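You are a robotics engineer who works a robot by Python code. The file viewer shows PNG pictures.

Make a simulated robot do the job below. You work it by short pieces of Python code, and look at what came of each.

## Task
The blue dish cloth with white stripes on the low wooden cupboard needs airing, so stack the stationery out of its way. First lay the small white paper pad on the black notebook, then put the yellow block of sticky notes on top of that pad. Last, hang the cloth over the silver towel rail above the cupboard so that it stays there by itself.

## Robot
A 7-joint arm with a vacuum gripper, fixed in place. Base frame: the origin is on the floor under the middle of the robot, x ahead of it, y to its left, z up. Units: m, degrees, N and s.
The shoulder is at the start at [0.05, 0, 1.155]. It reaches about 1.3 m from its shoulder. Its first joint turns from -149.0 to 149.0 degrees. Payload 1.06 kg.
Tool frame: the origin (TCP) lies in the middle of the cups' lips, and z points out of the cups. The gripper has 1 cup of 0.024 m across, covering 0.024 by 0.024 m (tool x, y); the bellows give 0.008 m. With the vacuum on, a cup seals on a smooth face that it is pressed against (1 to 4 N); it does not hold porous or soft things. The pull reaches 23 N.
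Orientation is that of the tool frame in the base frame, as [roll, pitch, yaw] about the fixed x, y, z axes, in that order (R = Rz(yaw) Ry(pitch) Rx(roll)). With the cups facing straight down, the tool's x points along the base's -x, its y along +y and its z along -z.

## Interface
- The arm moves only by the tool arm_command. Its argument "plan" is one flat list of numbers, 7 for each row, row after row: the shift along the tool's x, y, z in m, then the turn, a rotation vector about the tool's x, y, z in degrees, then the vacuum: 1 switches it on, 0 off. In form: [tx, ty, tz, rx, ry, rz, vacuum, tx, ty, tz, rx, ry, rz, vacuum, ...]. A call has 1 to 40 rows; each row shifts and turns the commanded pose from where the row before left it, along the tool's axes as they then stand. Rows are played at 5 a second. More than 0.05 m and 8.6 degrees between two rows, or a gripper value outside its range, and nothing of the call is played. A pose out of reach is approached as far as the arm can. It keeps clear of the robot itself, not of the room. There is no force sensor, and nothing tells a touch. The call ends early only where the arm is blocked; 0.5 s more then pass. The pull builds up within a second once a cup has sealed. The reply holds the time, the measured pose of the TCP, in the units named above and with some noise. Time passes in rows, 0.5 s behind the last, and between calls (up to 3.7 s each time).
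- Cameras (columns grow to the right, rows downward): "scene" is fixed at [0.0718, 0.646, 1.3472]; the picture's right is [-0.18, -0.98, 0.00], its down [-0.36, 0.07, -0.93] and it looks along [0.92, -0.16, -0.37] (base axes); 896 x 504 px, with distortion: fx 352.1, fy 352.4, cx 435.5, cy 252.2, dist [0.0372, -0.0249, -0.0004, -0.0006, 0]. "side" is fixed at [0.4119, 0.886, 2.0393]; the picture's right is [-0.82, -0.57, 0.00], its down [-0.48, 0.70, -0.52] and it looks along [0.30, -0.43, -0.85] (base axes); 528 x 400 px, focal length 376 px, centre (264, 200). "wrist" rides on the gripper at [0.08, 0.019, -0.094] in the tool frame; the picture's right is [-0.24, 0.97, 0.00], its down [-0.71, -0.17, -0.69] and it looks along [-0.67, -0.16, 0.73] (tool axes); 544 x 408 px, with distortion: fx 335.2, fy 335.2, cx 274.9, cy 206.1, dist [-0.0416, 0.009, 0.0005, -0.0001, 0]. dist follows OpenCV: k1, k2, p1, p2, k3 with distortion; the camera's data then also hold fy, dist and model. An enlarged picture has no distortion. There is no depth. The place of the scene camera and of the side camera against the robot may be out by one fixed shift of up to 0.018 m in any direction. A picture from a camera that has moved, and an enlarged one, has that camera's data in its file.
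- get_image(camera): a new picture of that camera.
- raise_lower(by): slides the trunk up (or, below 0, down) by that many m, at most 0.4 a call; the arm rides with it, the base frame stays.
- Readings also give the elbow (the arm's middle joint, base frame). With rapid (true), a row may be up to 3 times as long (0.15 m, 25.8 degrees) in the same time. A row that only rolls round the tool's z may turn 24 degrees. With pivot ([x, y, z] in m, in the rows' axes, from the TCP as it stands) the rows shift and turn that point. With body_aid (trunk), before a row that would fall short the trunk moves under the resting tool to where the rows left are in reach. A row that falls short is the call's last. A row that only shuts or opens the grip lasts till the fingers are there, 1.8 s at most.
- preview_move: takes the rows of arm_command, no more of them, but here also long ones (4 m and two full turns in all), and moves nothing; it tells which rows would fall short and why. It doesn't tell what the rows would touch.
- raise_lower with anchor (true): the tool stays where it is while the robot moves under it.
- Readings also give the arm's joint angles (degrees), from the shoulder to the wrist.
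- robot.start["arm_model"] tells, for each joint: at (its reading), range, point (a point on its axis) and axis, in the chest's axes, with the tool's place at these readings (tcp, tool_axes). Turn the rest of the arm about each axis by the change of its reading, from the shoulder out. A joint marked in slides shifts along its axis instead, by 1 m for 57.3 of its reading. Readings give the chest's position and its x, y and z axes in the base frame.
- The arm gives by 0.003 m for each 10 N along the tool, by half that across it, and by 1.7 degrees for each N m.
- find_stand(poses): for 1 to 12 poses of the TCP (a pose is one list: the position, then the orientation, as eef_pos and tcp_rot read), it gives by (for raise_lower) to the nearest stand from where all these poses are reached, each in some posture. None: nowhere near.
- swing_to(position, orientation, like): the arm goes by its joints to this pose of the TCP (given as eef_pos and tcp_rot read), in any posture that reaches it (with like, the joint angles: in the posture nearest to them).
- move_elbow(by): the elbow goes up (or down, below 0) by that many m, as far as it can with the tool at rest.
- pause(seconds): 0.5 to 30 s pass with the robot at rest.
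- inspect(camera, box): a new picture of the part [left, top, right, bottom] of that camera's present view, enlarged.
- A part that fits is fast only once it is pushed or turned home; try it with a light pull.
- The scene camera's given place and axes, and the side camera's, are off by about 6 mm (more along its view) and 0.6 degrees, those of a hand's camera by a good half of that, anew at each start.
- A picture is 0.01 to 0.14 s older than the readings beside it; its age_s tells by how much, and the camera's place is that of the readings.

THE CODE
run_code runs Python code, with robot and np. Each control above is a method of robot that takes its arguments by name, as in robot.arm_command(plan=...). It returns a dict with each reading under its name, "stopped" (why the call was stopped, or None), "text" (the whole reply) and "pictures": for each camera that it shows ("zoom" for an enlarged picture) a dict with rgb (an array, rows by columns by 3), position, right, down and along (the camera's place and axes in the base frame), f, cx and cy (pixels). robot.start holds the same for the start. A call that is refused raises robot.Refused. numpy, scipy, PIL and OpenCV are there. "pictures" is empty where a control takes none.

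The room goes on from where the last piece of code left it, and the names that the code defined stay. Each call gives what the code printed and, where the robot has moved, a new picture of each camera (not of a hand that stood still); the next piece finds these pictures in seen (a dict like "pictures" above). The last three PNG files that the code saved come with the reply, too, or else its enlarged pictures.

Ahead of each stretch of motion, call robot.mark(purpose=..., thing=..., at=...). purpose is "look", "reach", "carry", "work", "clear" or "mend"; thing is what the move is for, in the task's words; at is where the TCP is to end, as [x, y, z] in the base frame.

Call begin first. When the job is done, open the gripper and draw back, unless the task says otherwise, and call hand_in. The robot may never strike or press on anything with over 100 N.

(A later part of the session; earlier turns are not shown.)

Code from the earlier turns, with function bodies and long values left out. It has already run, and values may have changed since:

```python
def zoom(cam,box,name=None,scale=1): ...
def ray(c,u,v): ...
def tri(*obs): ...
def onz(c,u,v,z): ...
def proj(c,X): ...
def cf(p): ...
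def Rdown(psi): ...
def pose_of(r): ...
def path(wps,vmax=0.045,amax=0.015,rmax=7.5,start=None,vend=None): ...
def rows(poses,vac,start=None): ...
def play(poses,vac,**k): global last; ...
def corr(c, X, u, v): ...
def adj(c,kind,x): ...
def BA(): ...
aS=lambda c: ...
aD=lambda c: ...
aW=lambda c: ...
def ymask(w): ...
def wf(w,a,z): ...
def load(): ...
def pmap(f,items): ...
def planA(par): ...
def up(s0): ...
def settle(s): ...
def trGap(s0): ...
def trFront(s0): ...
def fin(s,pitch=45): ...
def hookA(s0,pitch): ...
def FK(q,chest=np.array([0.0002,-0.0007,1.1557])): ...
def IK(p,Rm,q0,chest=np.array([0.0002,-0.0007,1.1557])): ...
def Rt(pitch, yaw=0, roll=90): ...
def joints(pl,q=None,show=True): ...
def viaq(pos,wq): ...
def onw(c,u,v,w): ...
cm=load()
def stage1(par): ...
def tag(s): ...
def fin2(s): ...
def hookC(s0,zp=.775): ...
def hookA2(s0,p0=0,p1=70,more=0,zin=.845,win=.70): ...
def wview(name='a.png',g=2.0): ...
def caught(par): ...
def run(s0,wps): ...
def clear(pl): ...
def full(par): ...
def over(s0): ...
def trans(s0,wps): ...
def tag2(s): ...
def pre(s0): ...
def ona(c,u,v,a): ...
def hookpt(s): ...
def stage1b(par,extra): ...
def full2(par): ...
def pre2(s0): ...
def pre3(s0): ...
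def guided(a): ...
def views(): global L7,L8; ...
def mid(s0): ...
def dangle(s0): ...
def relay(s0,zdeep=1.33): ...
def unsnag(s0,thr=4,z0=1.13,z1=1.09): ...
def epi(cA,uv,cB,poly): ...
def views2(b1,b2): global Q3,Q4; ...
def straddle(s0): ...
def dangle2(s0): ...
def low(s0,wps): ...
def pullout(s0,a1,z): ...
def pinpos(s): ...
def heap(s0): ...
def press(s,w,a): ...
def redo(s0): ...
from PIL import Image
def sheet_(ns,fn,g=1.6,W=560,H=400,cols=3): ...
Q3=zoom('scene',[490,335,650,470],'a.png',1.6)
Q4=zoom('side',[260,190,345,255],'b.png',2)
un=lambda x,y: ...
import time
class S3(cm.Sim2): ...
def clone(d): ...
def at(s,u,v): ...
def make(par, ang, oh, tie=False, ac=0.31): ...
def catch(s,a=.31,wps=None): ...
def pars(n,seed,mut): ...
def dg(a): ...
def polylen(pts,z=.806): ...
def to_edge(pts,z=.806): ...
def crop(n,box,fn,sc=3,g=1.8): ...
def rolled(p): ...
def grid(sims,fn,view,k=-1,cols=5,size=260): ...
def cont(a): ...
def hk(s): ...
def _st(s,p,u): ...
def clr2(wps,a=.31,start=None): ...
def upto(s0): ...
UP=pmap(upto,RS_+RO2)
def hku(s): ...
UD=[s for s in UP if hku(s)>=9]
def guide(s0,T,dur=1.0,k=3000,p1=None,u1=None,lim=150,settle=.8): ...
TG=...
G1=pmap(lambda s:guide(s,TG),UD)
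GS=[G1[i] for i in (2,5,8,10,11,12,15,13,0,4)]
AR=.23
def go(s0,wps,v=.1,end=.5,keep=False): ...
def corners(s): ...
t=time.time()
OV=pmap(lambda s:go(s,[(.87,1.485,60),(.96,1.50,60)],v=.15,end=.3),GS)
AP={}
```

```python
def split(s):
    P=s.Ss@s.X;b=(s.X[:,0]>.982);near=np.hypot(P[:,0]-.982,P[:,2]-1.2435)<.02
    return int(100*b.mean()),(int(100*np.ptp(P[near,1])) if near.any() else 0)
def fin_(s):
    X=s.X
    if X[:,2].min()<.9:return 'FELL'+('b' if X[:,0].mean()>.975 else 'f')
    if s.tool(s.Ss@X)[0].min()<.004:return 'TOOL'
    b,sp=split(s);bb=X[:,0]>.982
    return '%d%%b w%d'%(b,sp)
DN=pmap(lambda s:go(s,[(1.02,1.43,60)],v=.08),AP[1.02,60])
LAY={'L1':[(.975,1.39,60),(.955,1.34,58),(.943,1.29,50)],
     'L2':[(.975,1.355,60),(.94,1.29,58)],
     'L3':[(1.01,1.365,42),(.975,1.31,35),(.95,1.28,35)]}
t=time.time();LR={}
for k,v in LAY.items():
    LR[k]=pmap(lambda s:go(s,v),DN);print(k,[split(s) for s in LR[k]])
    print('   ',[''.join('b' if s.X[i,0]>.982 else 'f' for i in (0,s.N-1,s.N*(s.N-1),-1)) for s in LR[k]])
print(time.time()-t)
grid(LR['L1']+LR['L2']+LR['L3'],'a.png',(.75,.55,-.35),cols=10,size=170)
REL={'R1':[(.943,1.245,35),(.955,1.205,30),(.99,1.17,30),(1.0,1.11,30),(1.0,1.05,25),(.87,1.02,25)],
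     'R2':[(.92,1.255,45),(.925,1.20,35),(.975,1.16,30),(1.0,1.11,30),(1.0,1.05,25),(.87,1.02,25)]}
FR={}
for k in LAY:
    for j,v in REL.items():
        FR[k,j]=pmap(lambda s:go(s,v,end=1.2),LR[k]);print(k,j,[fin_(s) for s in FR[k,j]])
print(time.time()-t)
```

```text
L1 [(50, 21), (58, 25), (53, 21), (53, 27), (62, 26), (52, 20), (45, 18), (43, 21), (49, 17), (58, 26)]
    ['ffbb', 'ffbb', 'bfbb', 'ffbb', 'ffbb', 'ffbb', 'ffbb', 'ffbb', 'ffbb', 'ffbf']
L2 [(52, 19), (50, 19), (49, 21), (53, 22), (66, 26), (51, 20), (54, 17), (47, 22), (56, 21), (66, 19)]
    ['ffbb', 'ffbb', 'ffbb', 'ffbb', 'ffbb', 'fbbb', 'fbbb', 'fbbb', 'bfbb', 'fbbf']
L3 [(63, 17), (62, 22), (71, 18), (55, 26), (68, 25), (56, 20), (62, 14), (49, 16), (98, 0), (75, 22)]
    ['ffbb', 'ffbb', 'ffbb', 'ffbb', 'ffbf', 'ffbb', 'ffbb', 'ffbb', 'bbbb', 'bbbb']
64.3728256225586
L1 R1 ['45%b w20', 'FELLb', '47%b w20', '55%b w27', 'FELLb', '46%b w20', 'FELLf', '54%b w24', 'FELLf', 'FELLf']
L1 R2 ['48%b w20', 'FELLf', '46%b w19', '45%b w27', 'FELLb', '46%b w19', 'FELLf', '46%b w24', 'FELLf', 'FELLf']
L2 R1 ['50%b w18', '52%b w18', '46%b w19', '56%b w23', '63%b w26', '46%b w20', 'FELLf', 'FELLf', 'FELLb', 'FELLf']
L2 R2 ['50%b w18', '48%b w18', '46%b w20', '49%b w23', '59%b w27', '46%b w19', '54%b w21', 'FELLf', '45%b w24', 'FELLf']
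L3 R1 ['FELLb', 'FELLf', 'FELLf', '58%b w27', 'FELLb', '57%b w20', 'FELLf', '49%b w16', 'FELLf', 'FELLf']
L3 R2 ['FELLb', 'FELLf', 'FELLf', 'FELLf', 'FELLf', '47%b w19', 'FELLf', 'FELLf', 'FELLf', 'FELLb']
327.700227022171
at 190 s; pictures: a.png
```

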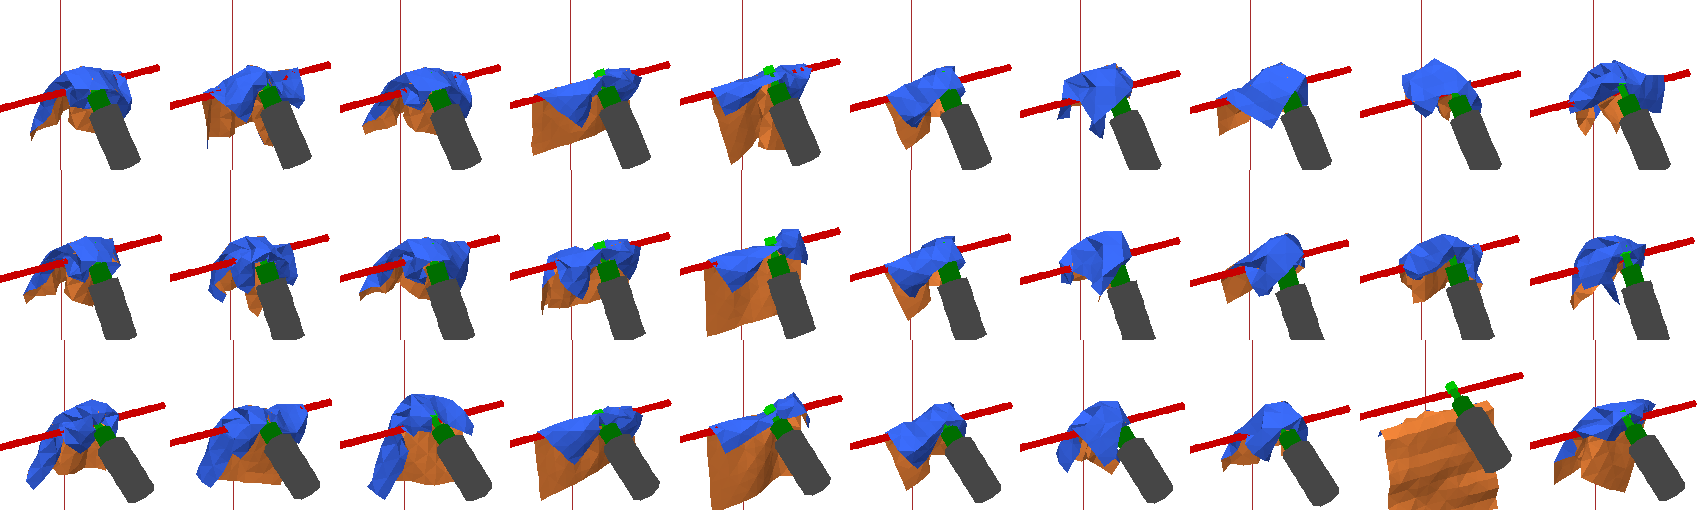

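```python
S_=[FR['L2','R2'][i] for i in (0,3,7,9)]+[FR['L1','R2'][i] for i in (1,6,8)]
cm.sheet(S_,'a.png',views=((0.02,1,-.05),),size=220)
def touch(s,sn):
    X,p,u,_=sn;c=clone(s);c.X=X;c.p=p;c.u=u;P=c.Ss@X;d=c.tool(P)[0];k=np.nonzero(d<.0035)[0]
    if not len(k):return '-'
    t_=-(P[k]-p)@u;return 'u%d-%d s%d-%d b%d'%(100*c.U[k,0].min(),100*c.U[k,0].max(),1000*t_.min(),1000*t_.max(),100*(X[:,0]>.982).mean())
for s in S_:print(s.N,round(s.mut,2),s.cam,[touch(s,sn) for sn in s.snaps])
```

```text
13 0.98 False ['u0-3 s0-48 b49', 'u0-0 s0-13 b52', '-', '-', '-', '-']
13 0.62 False ['u0-10 s4-47 b47', 'u0-2 s16-46 b47', 'u0-0 s23-24 b47', '-', '-', '-']
11 1.05 False ['u0-3 s7-47 b38', 'u0-3 s12-48 b34', 'u0-9 s3-94 b17', 'u0-25 s0-124 b30', 'u0-29 s-3-124 b14', 'u0-29 s-3-123 b0']
12 0.6 False ['u3-6 s-1-18 b63', 'u2-4 s9-17 b51', 'u1-8 s10-76 b15', 'u1-7 s11-77 b45', 'u1-23 s-3-92 b43', 'u0-12 s-3-99 b0']
13 0.85 False ['u0-5 s-2-30 b59', 'u0-3 s-3-7 b59', '-', 'u17-17 s-2--2 b100', '-', '-']
11 1.0 False ['u0-6 s12-63 b32', 'u0-6 s14-70 b22', 'u0-6 s19-79 b11', 'u0-23 s-2-81 b25', 'u0-19 s-3-93 b38', 'u0-20 s-2-96 b4']
12 0.7 False ['u0-2 s7-42 b43', 'u0-4 s9-45 b38', 'u0-5 s10-68 b40', 'u0-5 s12-70 b22', 'u0-26 s-1-96 b37', 'u0-15 s-2-104 b0']
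at 190 s; pictures: a.png
```

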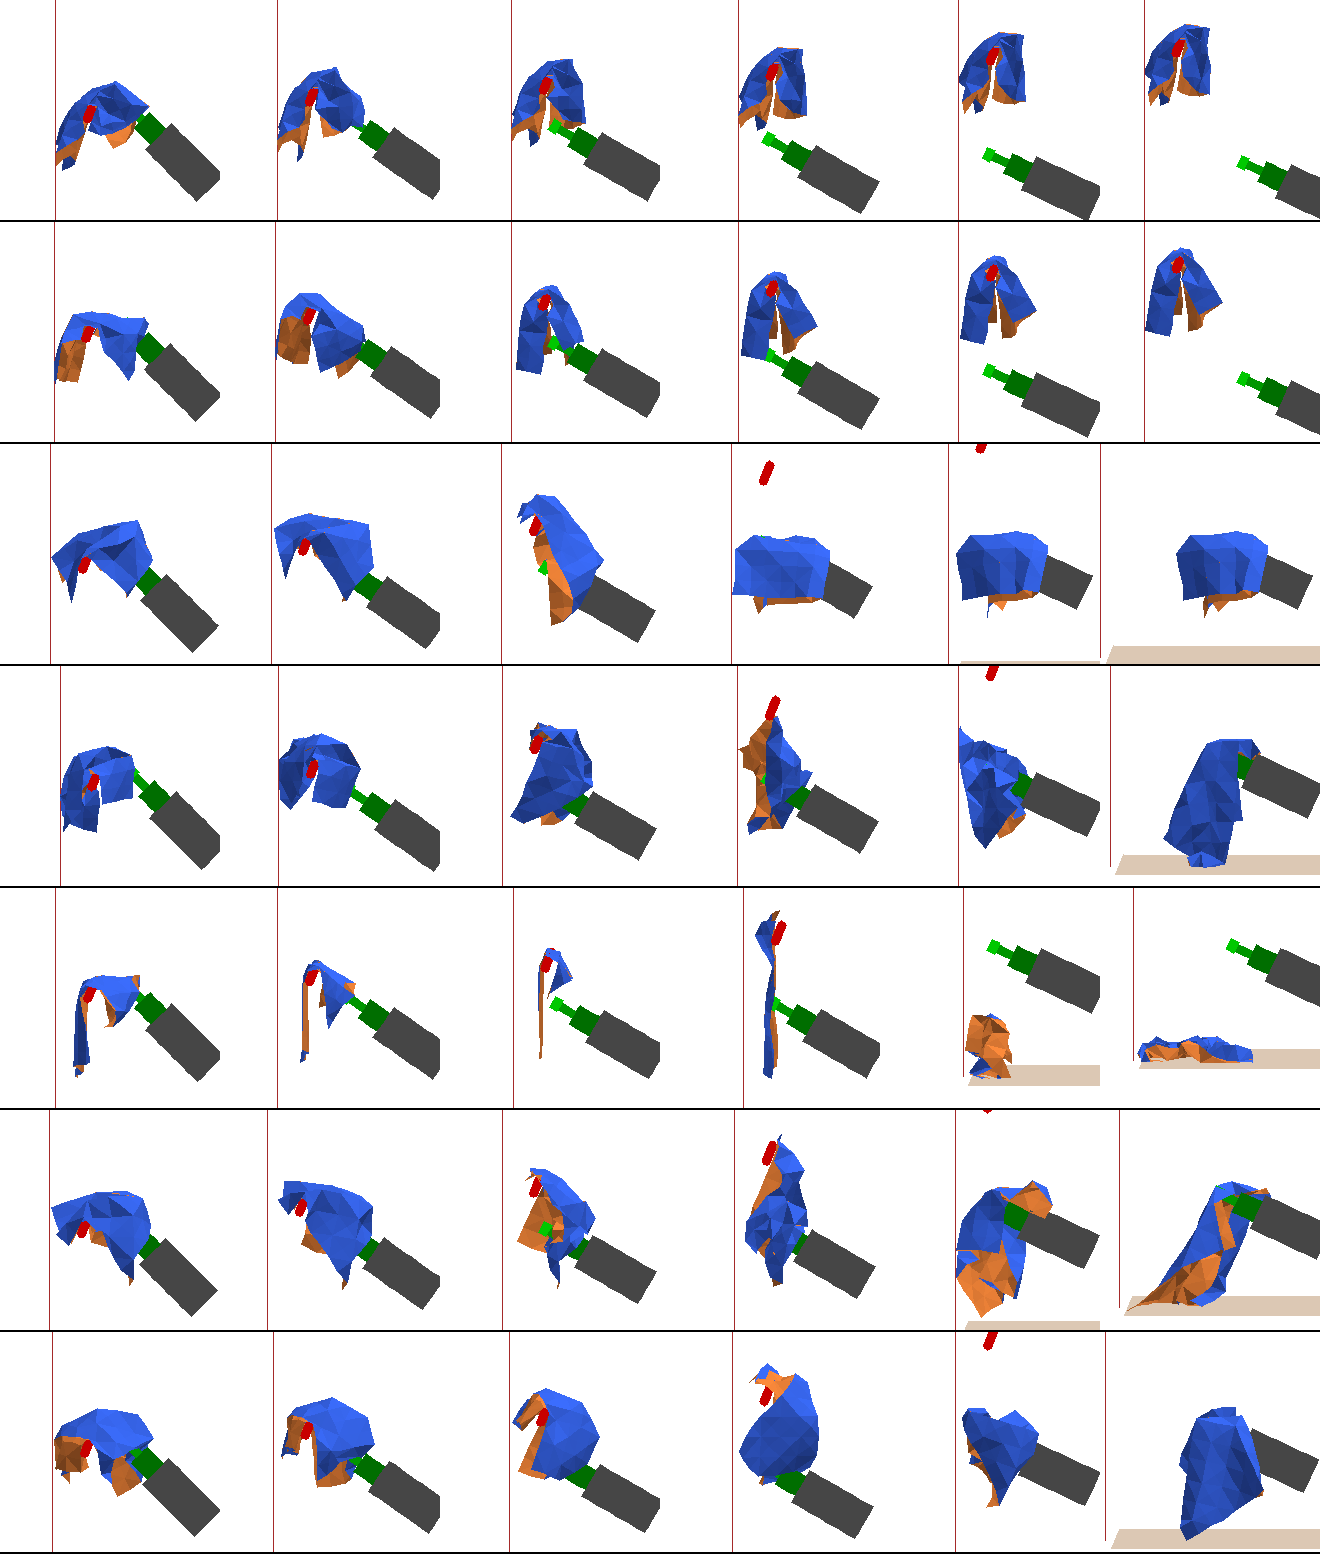

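```python
pl=path([(wf(.862,.234,1.475),Rt(60)),(wf(.92,AR,1.506),Rt(60)),(wf(.98,AR,1.505),Rt(60)),(wf(1.018,AR,1.497),Rt(60))],vmax=.03,amax=.007,vend=.005)
js=joints(pl,show=False);print(np.round(js[-1]),clear(pl));print(robot.preview_move(plan=rows(pl,0))['text'][:200])
robot.mark(purpose='carry',thing='blue dish cloth',at=[float(x) for x in pl[-1][0]])
r=play(pl,0)
Wb3=wview('c.png',2.5);views2([320,20,540,210],[110,50,260,200])
```

```text
[-33. 101.  14.  12.  -8.  50. -74.] [0.3987 0.038  0.0574]
every row is in reach
n 12 stopped None pos [0.8824 0.5559 1.4982] err [-0.0001 -0.0013  0.0012] ang 0.22 joints [-32.5, 101.0, 12.8, 12.7, -8.2, 49.9, -73.6] chest [0.0003, -0.0006, 1.1557]
at 193 s; pictures: scene, wrist, side, c.png, a.png, b.png
```

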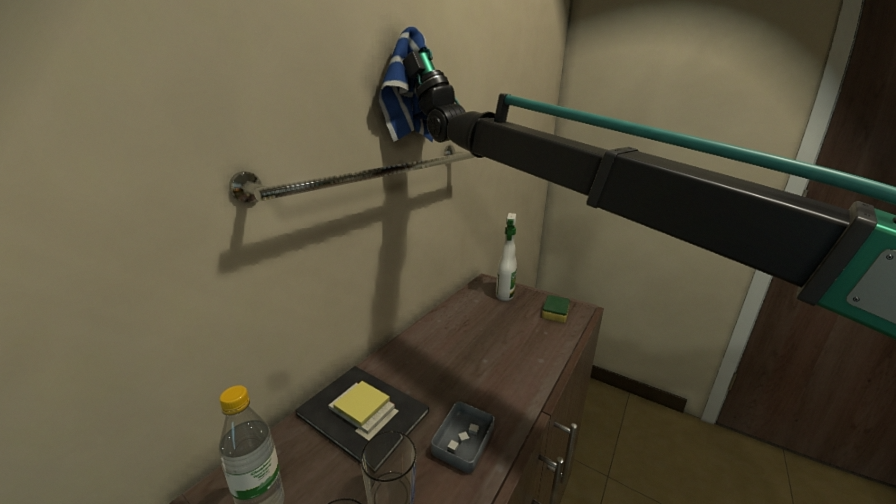

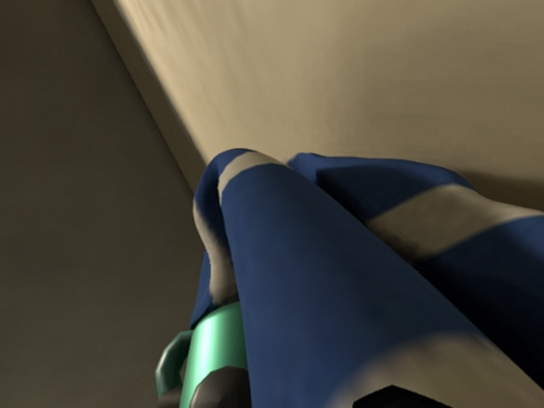

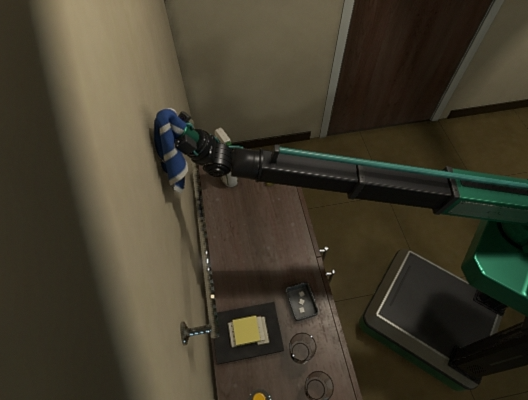

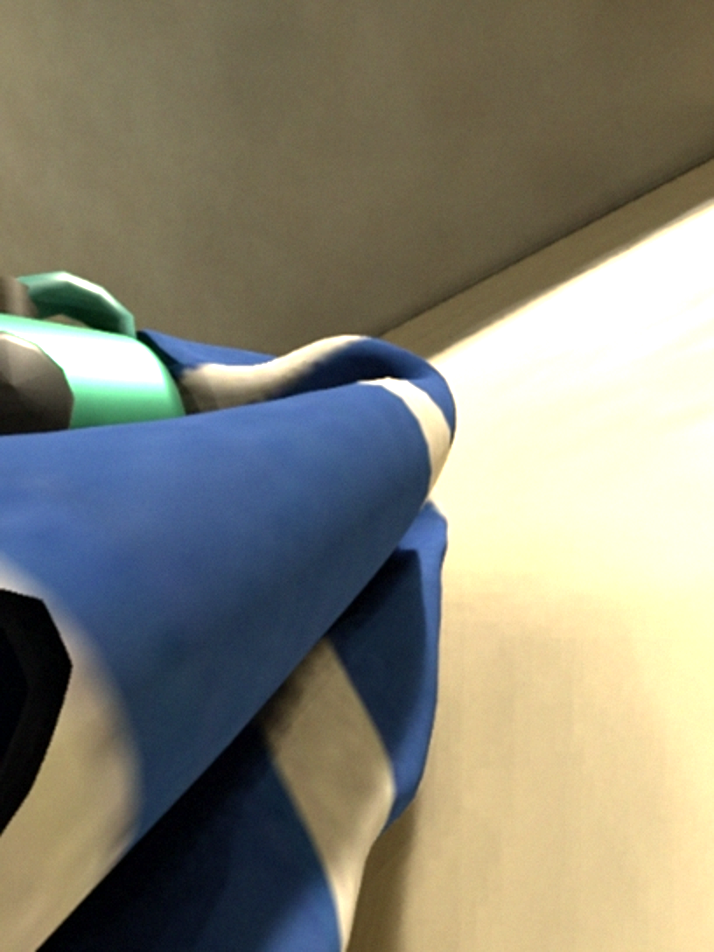

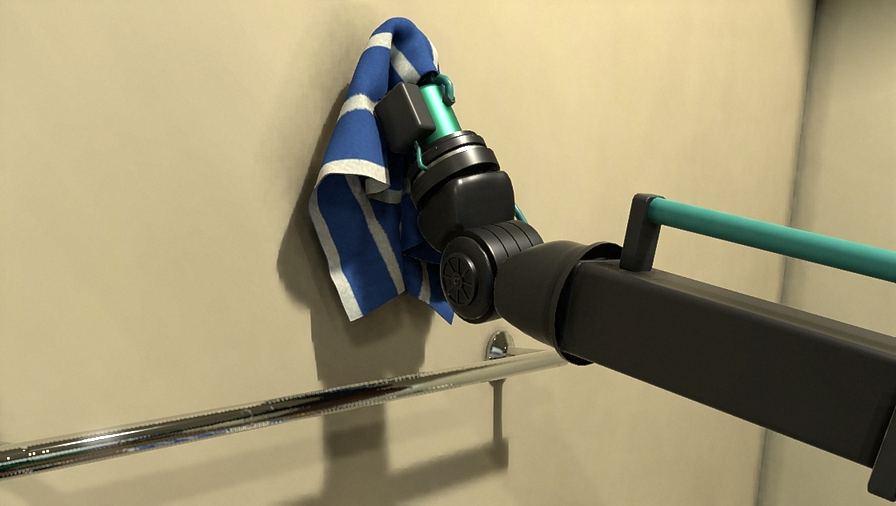

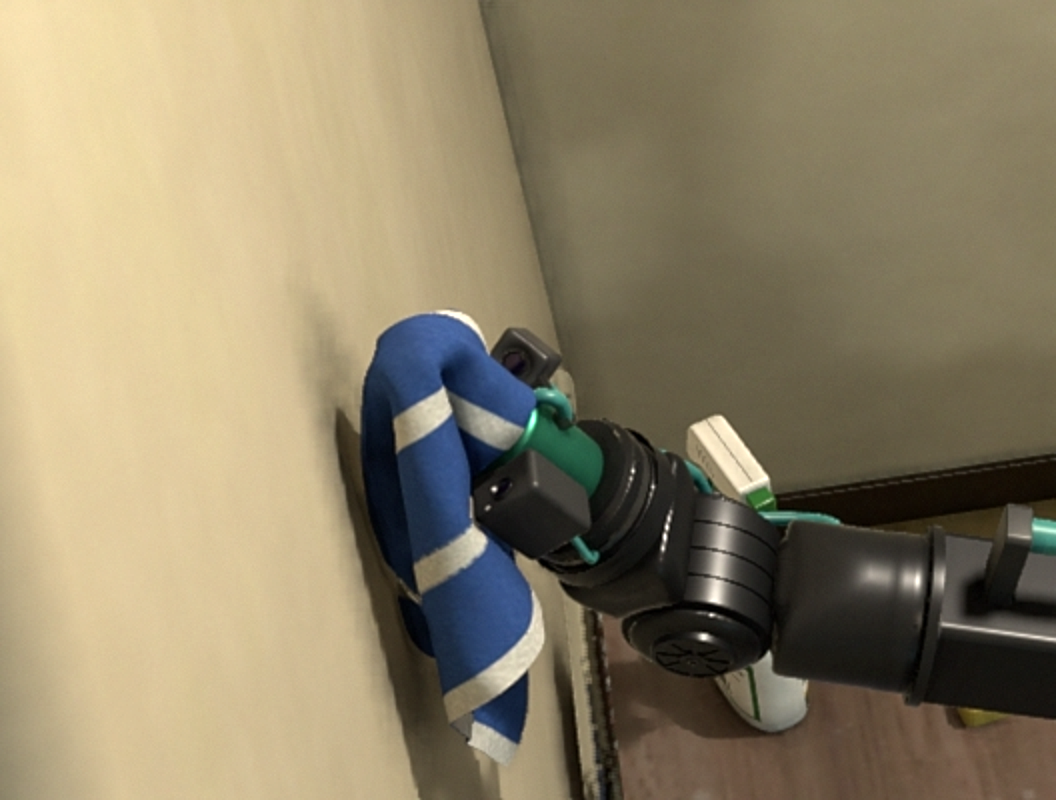

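```python
Z1_=zoom('scene',[370,75,470,160],'a.png',1.7);Image.open('a.png').point(lambda v:min(255,int(255*(v/170)**.8))).save('a.png')
Z2_=zoom('side',[145,135,225,200],'b.png',2.4);Image.open('b.png').point(lambda v:min(255,int(255*(v/170)**.8))).save('b.png')
cD=aD(Q4);cS=aS(Q3)
X,e=tri((cS,351,321),(cD,507/2,765/2));print('RL',np.round(cf(X),3),np.round(e,4))
print('RR',[np.round(ona(cS,452,324,a),3).tolist() for a in (.22,.25,.28,.31,.34)])
for a in (.22,.25,.28,.31,.34):print(a,np.round(proj(aD(Z2_),wf(*ona(cS,452,324,a)))*2.4))
```

```text
RL [1.019 0.176 1.293] [0.0001 0.0001]
RR [[0.953, 0.22, 1.291], [0.974, 0.25, 1.288], [0.995, 0.28, 1.285], [1.017, 0.31, 1.282], [1.038, 0.34, 1.279]]
0.22 [955. 588.]
0.25 [813. 476.]
0.28 [676. 368.]
0.31 [543. 264.]
0.34 [415. 163.]
at 193 s; pictures: a.png, b.png
```

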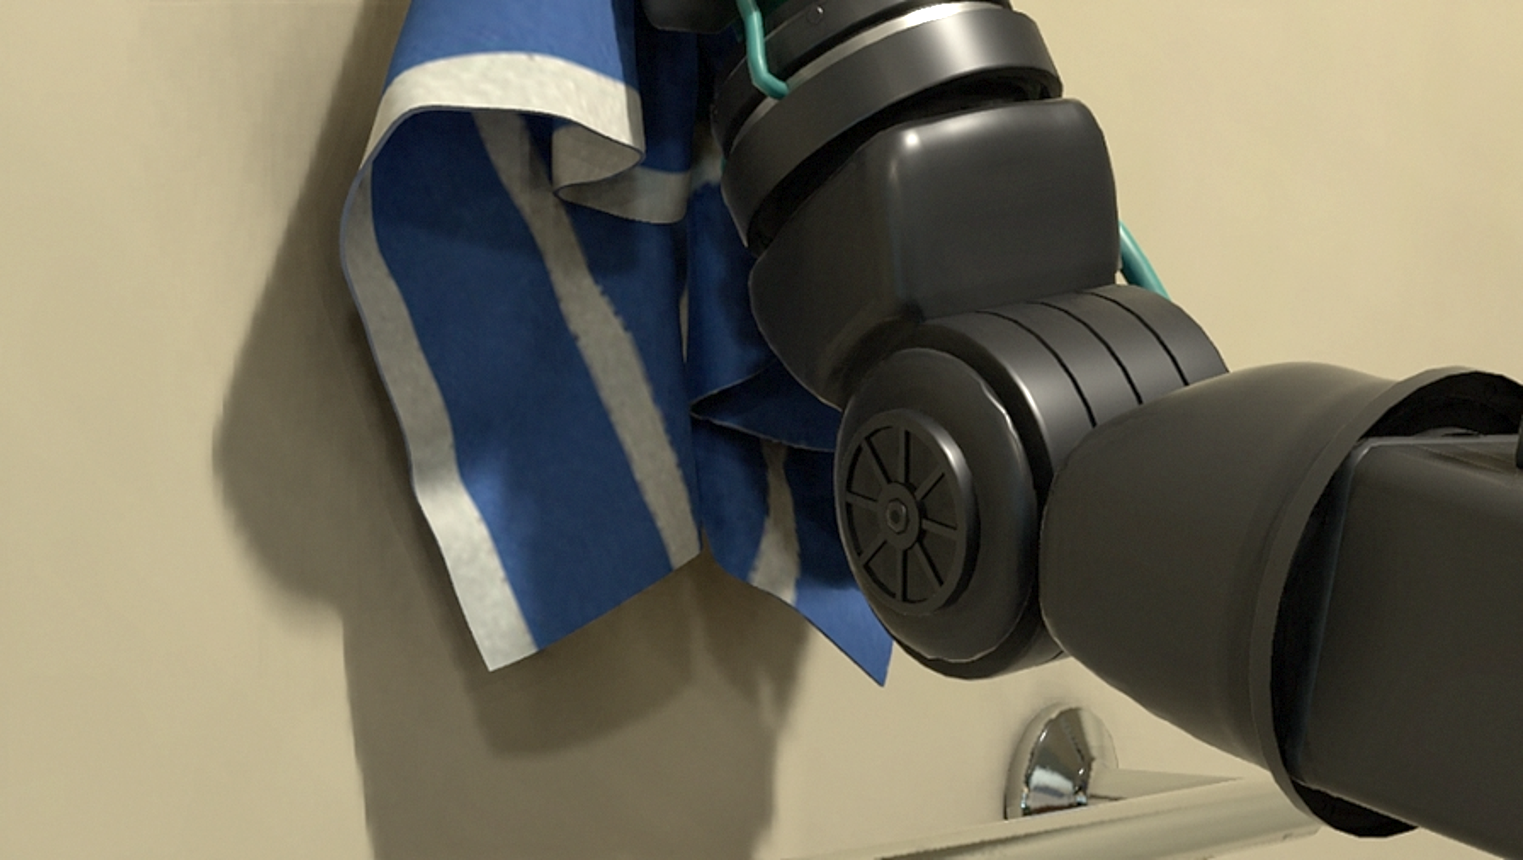

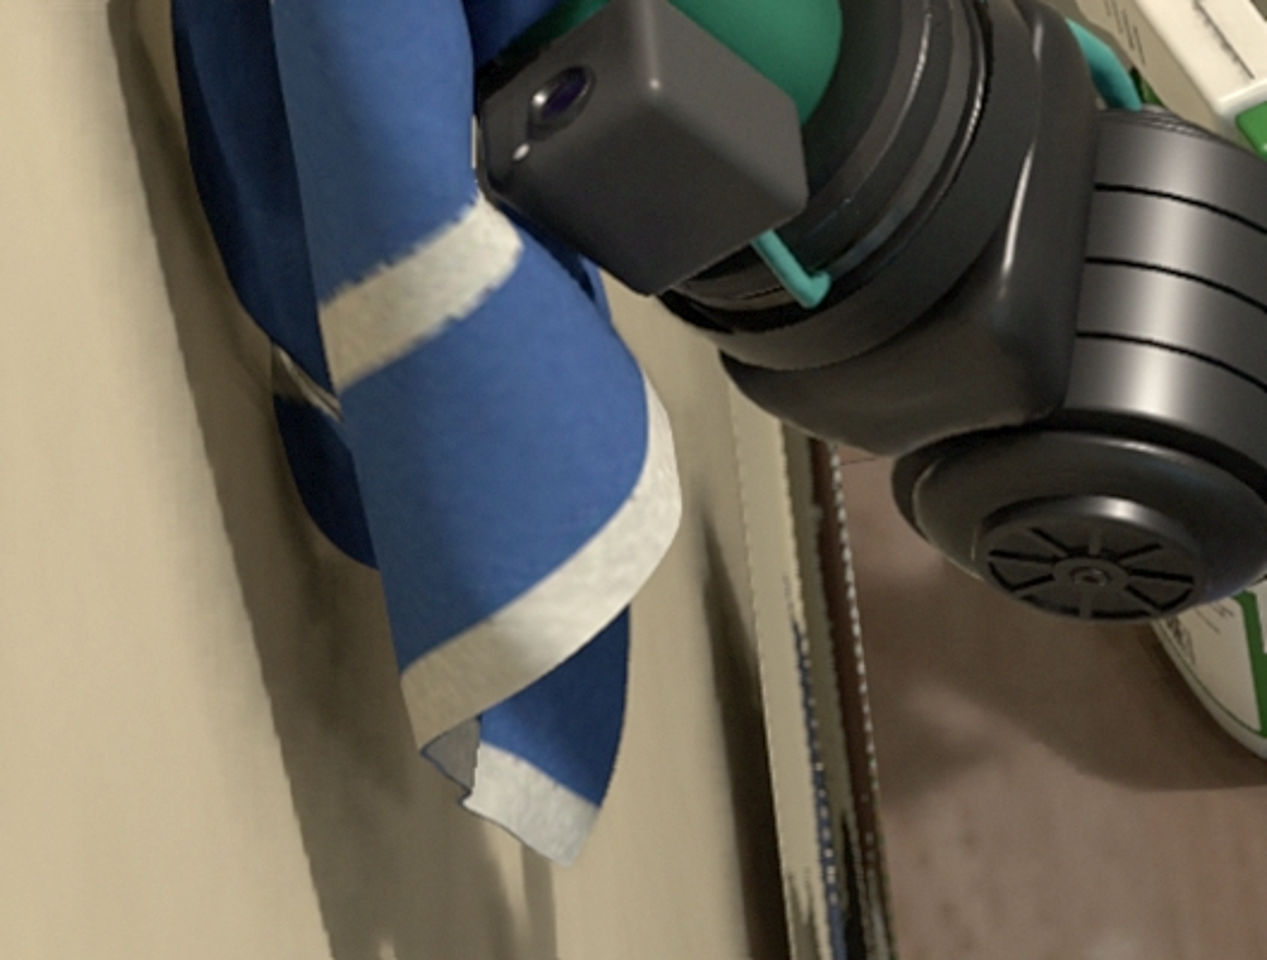

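```python
pl=path([(wf(1.018,AR,1.43),Rt(60))],vmax=.018,amax=.007)
print(clear(pl))
robot.mark(purpose='carry',thing='blue dish cloth',at=[float(x) for x in pl[-1][0]])
r=play(pl,0)
Wb3=wview('c.png',2.5);views2([340,55,500,195],[135,105,245,215])
```

```text
[0.4219 0.038  0.0155]
n 6 stopped None pos [0.884  0.5567 1.4306] err [ 0.0015 -0.0005  0.0006] ang 0.22 joints [-32.6, 96.8, 12.5, 12.4, -7.7, 54.1, -74.4] chest [0.0002, -0.0006, 1.1557]
at 195 s; pictures: scene, wrist, side, c.png, a.png, b.png
```

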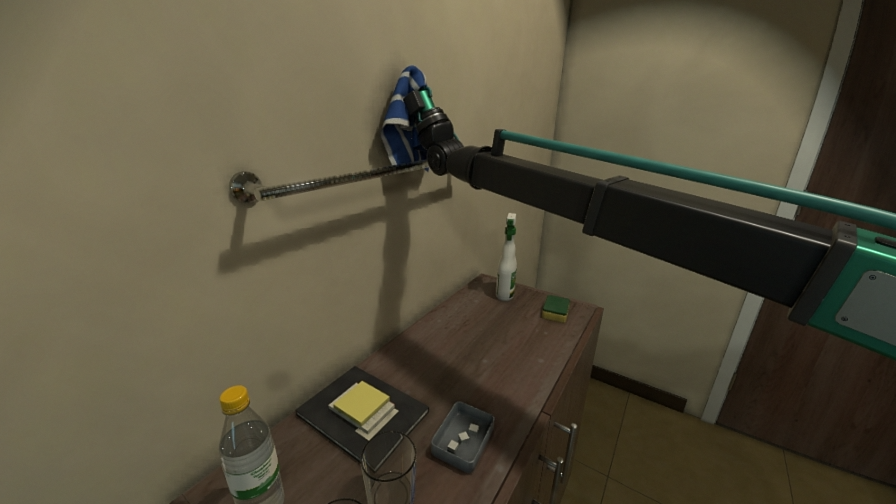

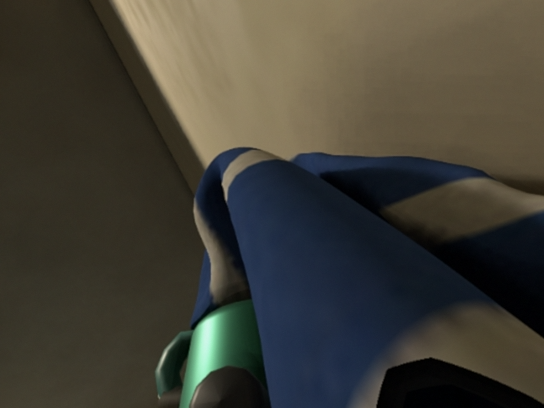

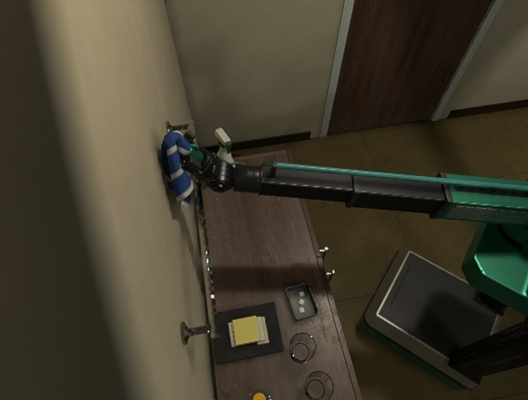

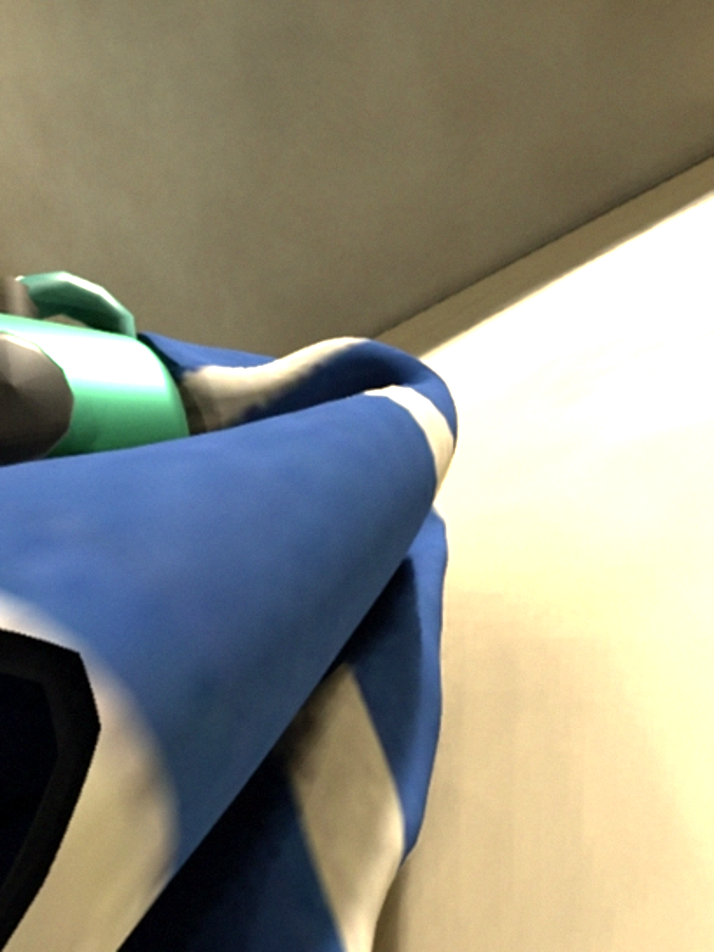

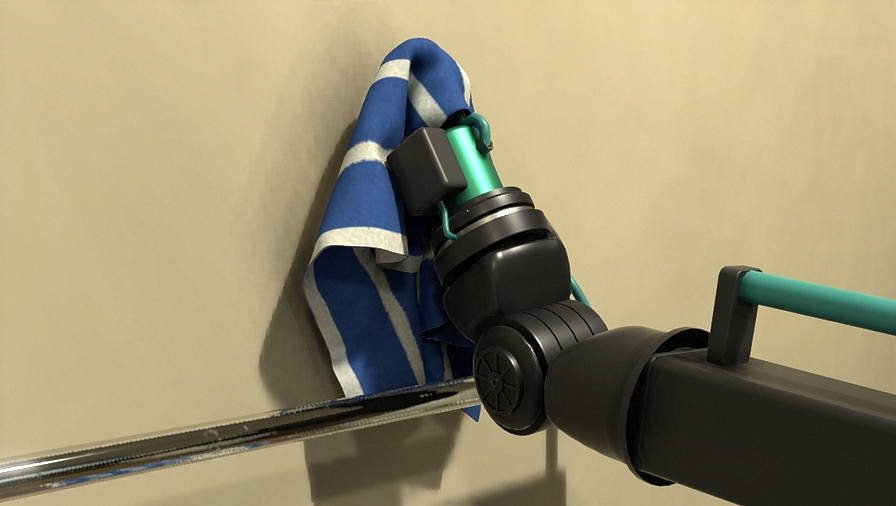

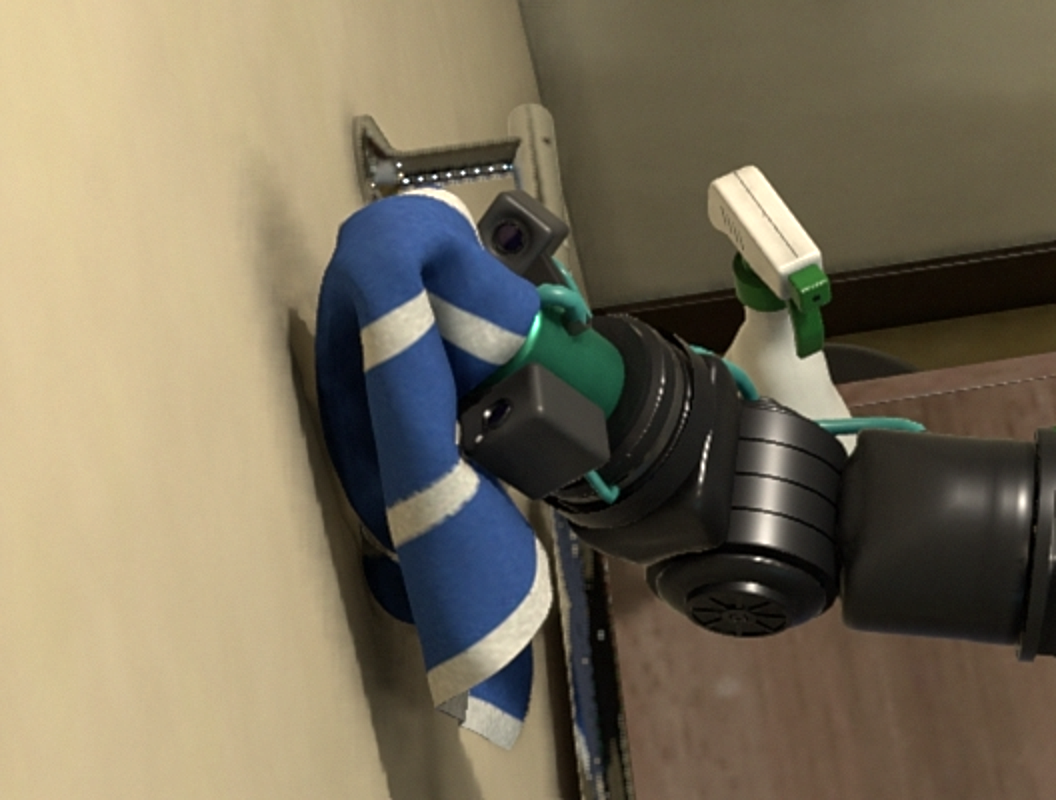

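```python
pl=path([(wf(.99,AR,1.395),Rt(60)),(wf(.966,AR,1.35),Rt(60))],vmax=.015,amax=.006)
print(clear(pl))
robot.mark(purpose='carry',thing='blue dish cloth',at=[float(x) for x in pl[-1][0]])
r=play(pl,0)
Wb3=wview('c.png',2.5);views2([350,90,510,230],[150,120,260,230])
```

```text
[0.3419 0.0421 0.0178]
n 8 stopped None pos [0.8456 0.5201 1.3515] err [-0.0001 -0.0003  0.0015] ang 0.22 joints [-31.8, 91.9, 10.8, 10.7, -7.7, 59.0, -74.3] chest [0.0002, -0.0006, 1.1557]
at 198 s; pictures: scene, wrist, side, c.png, a.png, b.png
```

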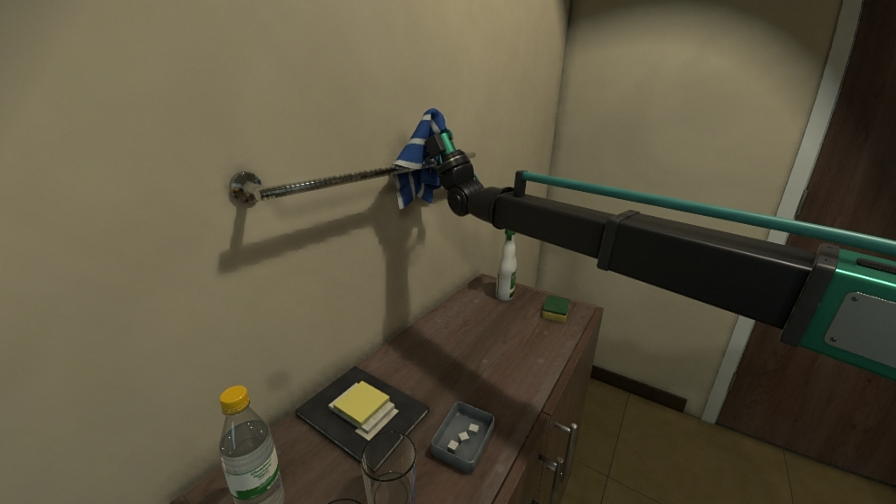

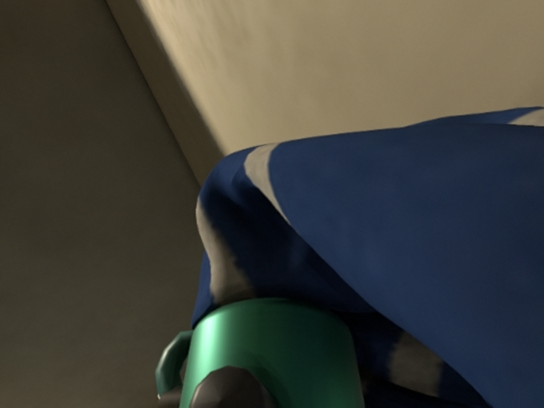

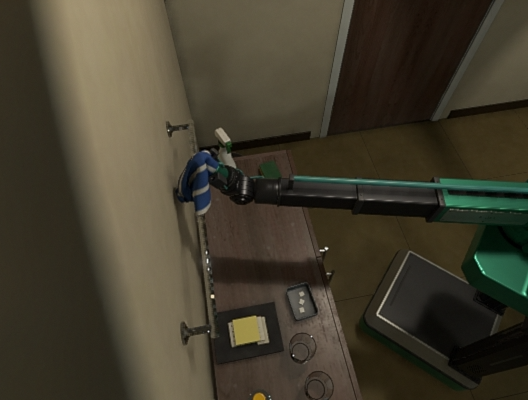

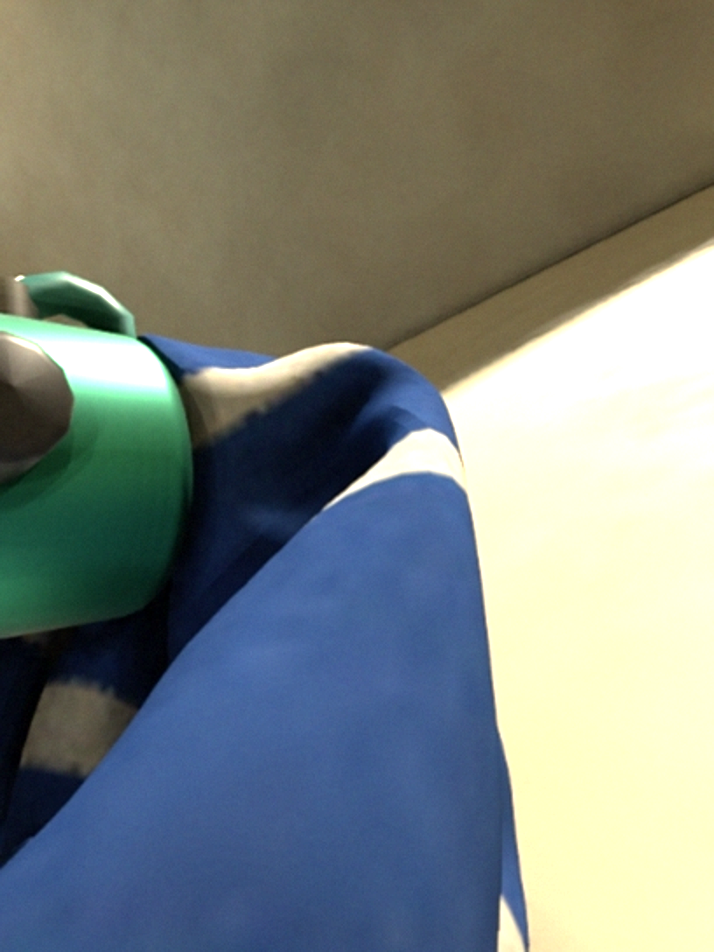

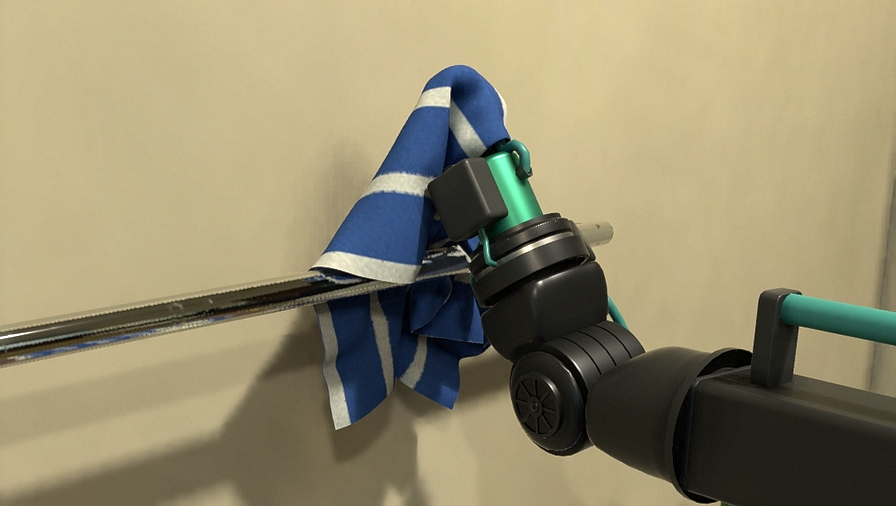

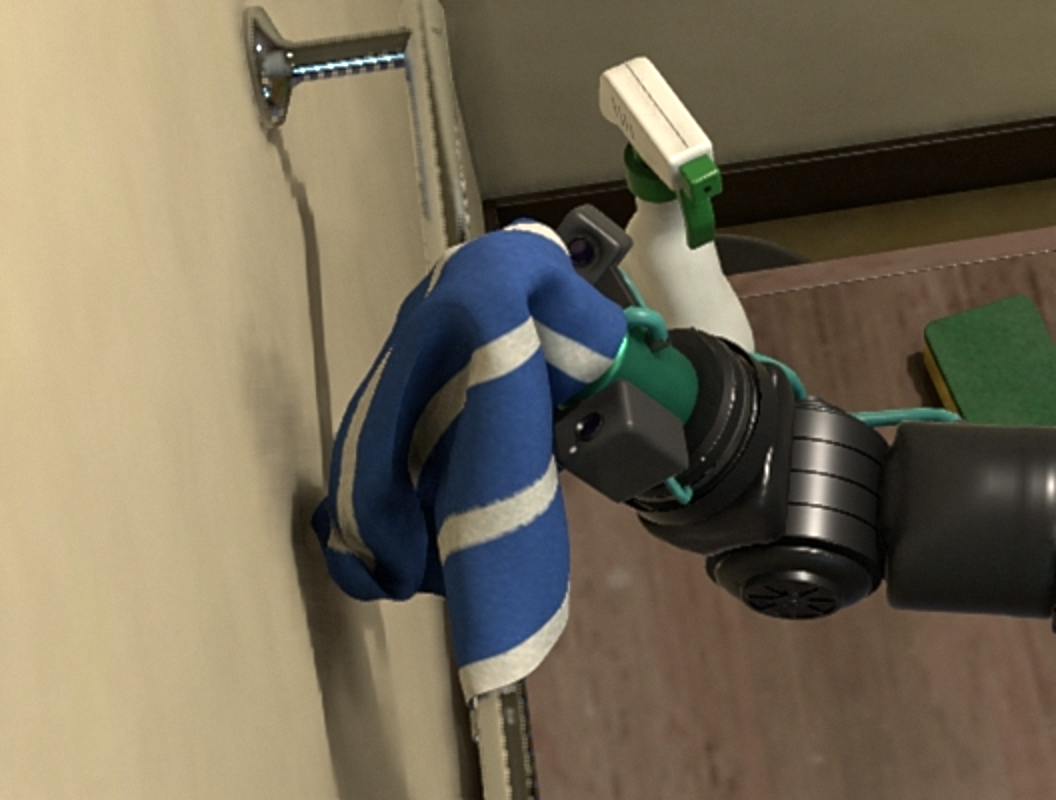

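```python
Z1_=zoom('scene',[385,145,465,215],'a.png',1.7);Image.open('a.png').point(lambda v:min(255,int(255*(v/140)**.75))).save('a.png')
Z2_=zoom('wrist',[300,250,544,408],'b.png',1.8);Image.open('b.png').point(lambda v:min(255,int(255*(v/90)**.7))).save('b.png')
```

```text
at 198 s; pictures: a.png, b.png
```

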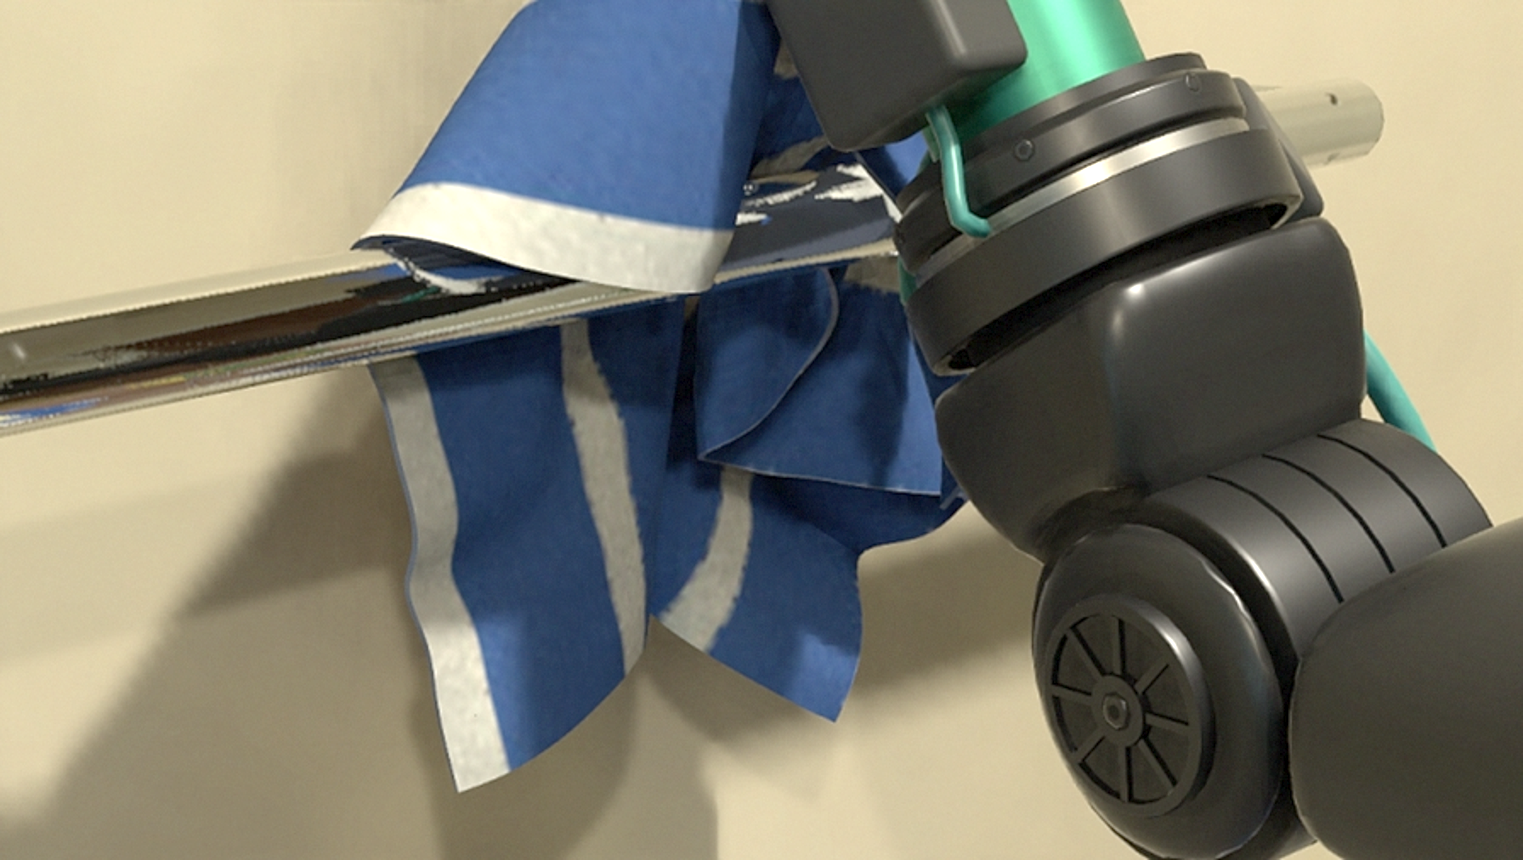

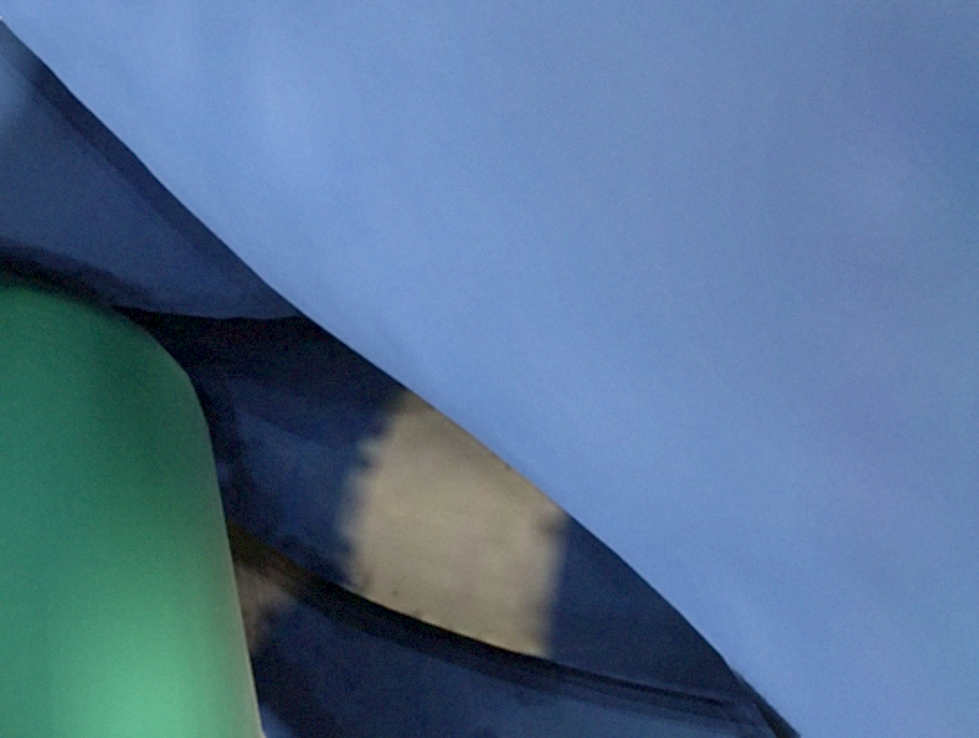

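```python
pl=path([(wf(.951,AR,1.32),Rt(60)),(wf(.938,AR,1.29),Rt(59))],vmax=.013,amax=.006)
print(clear(pl))
robot.mark(purpose='carry',thing='blue dish cloth',at=[float(x) for x in pl[-1][0]])
r=play(pl,0)
Wb3=wview('c.png',2.5);views2([360,120,500,235],[165,140,255,235])
```

```text
[0.2836 0.0925 0.0214]
n 7 stopped None pos [0.8251 0.5009 1.2903] err [-0.0008  0.0003  0.0003] ang 0.46 joints [-31.4, 87.9, 10.0, 9.9, -7.8, 62.3, -74.3] chest [0.0002, -0.0006, 1.1557]
at 200 s; pictures: scene, wrist, side, c.png, a.png, b.png
```

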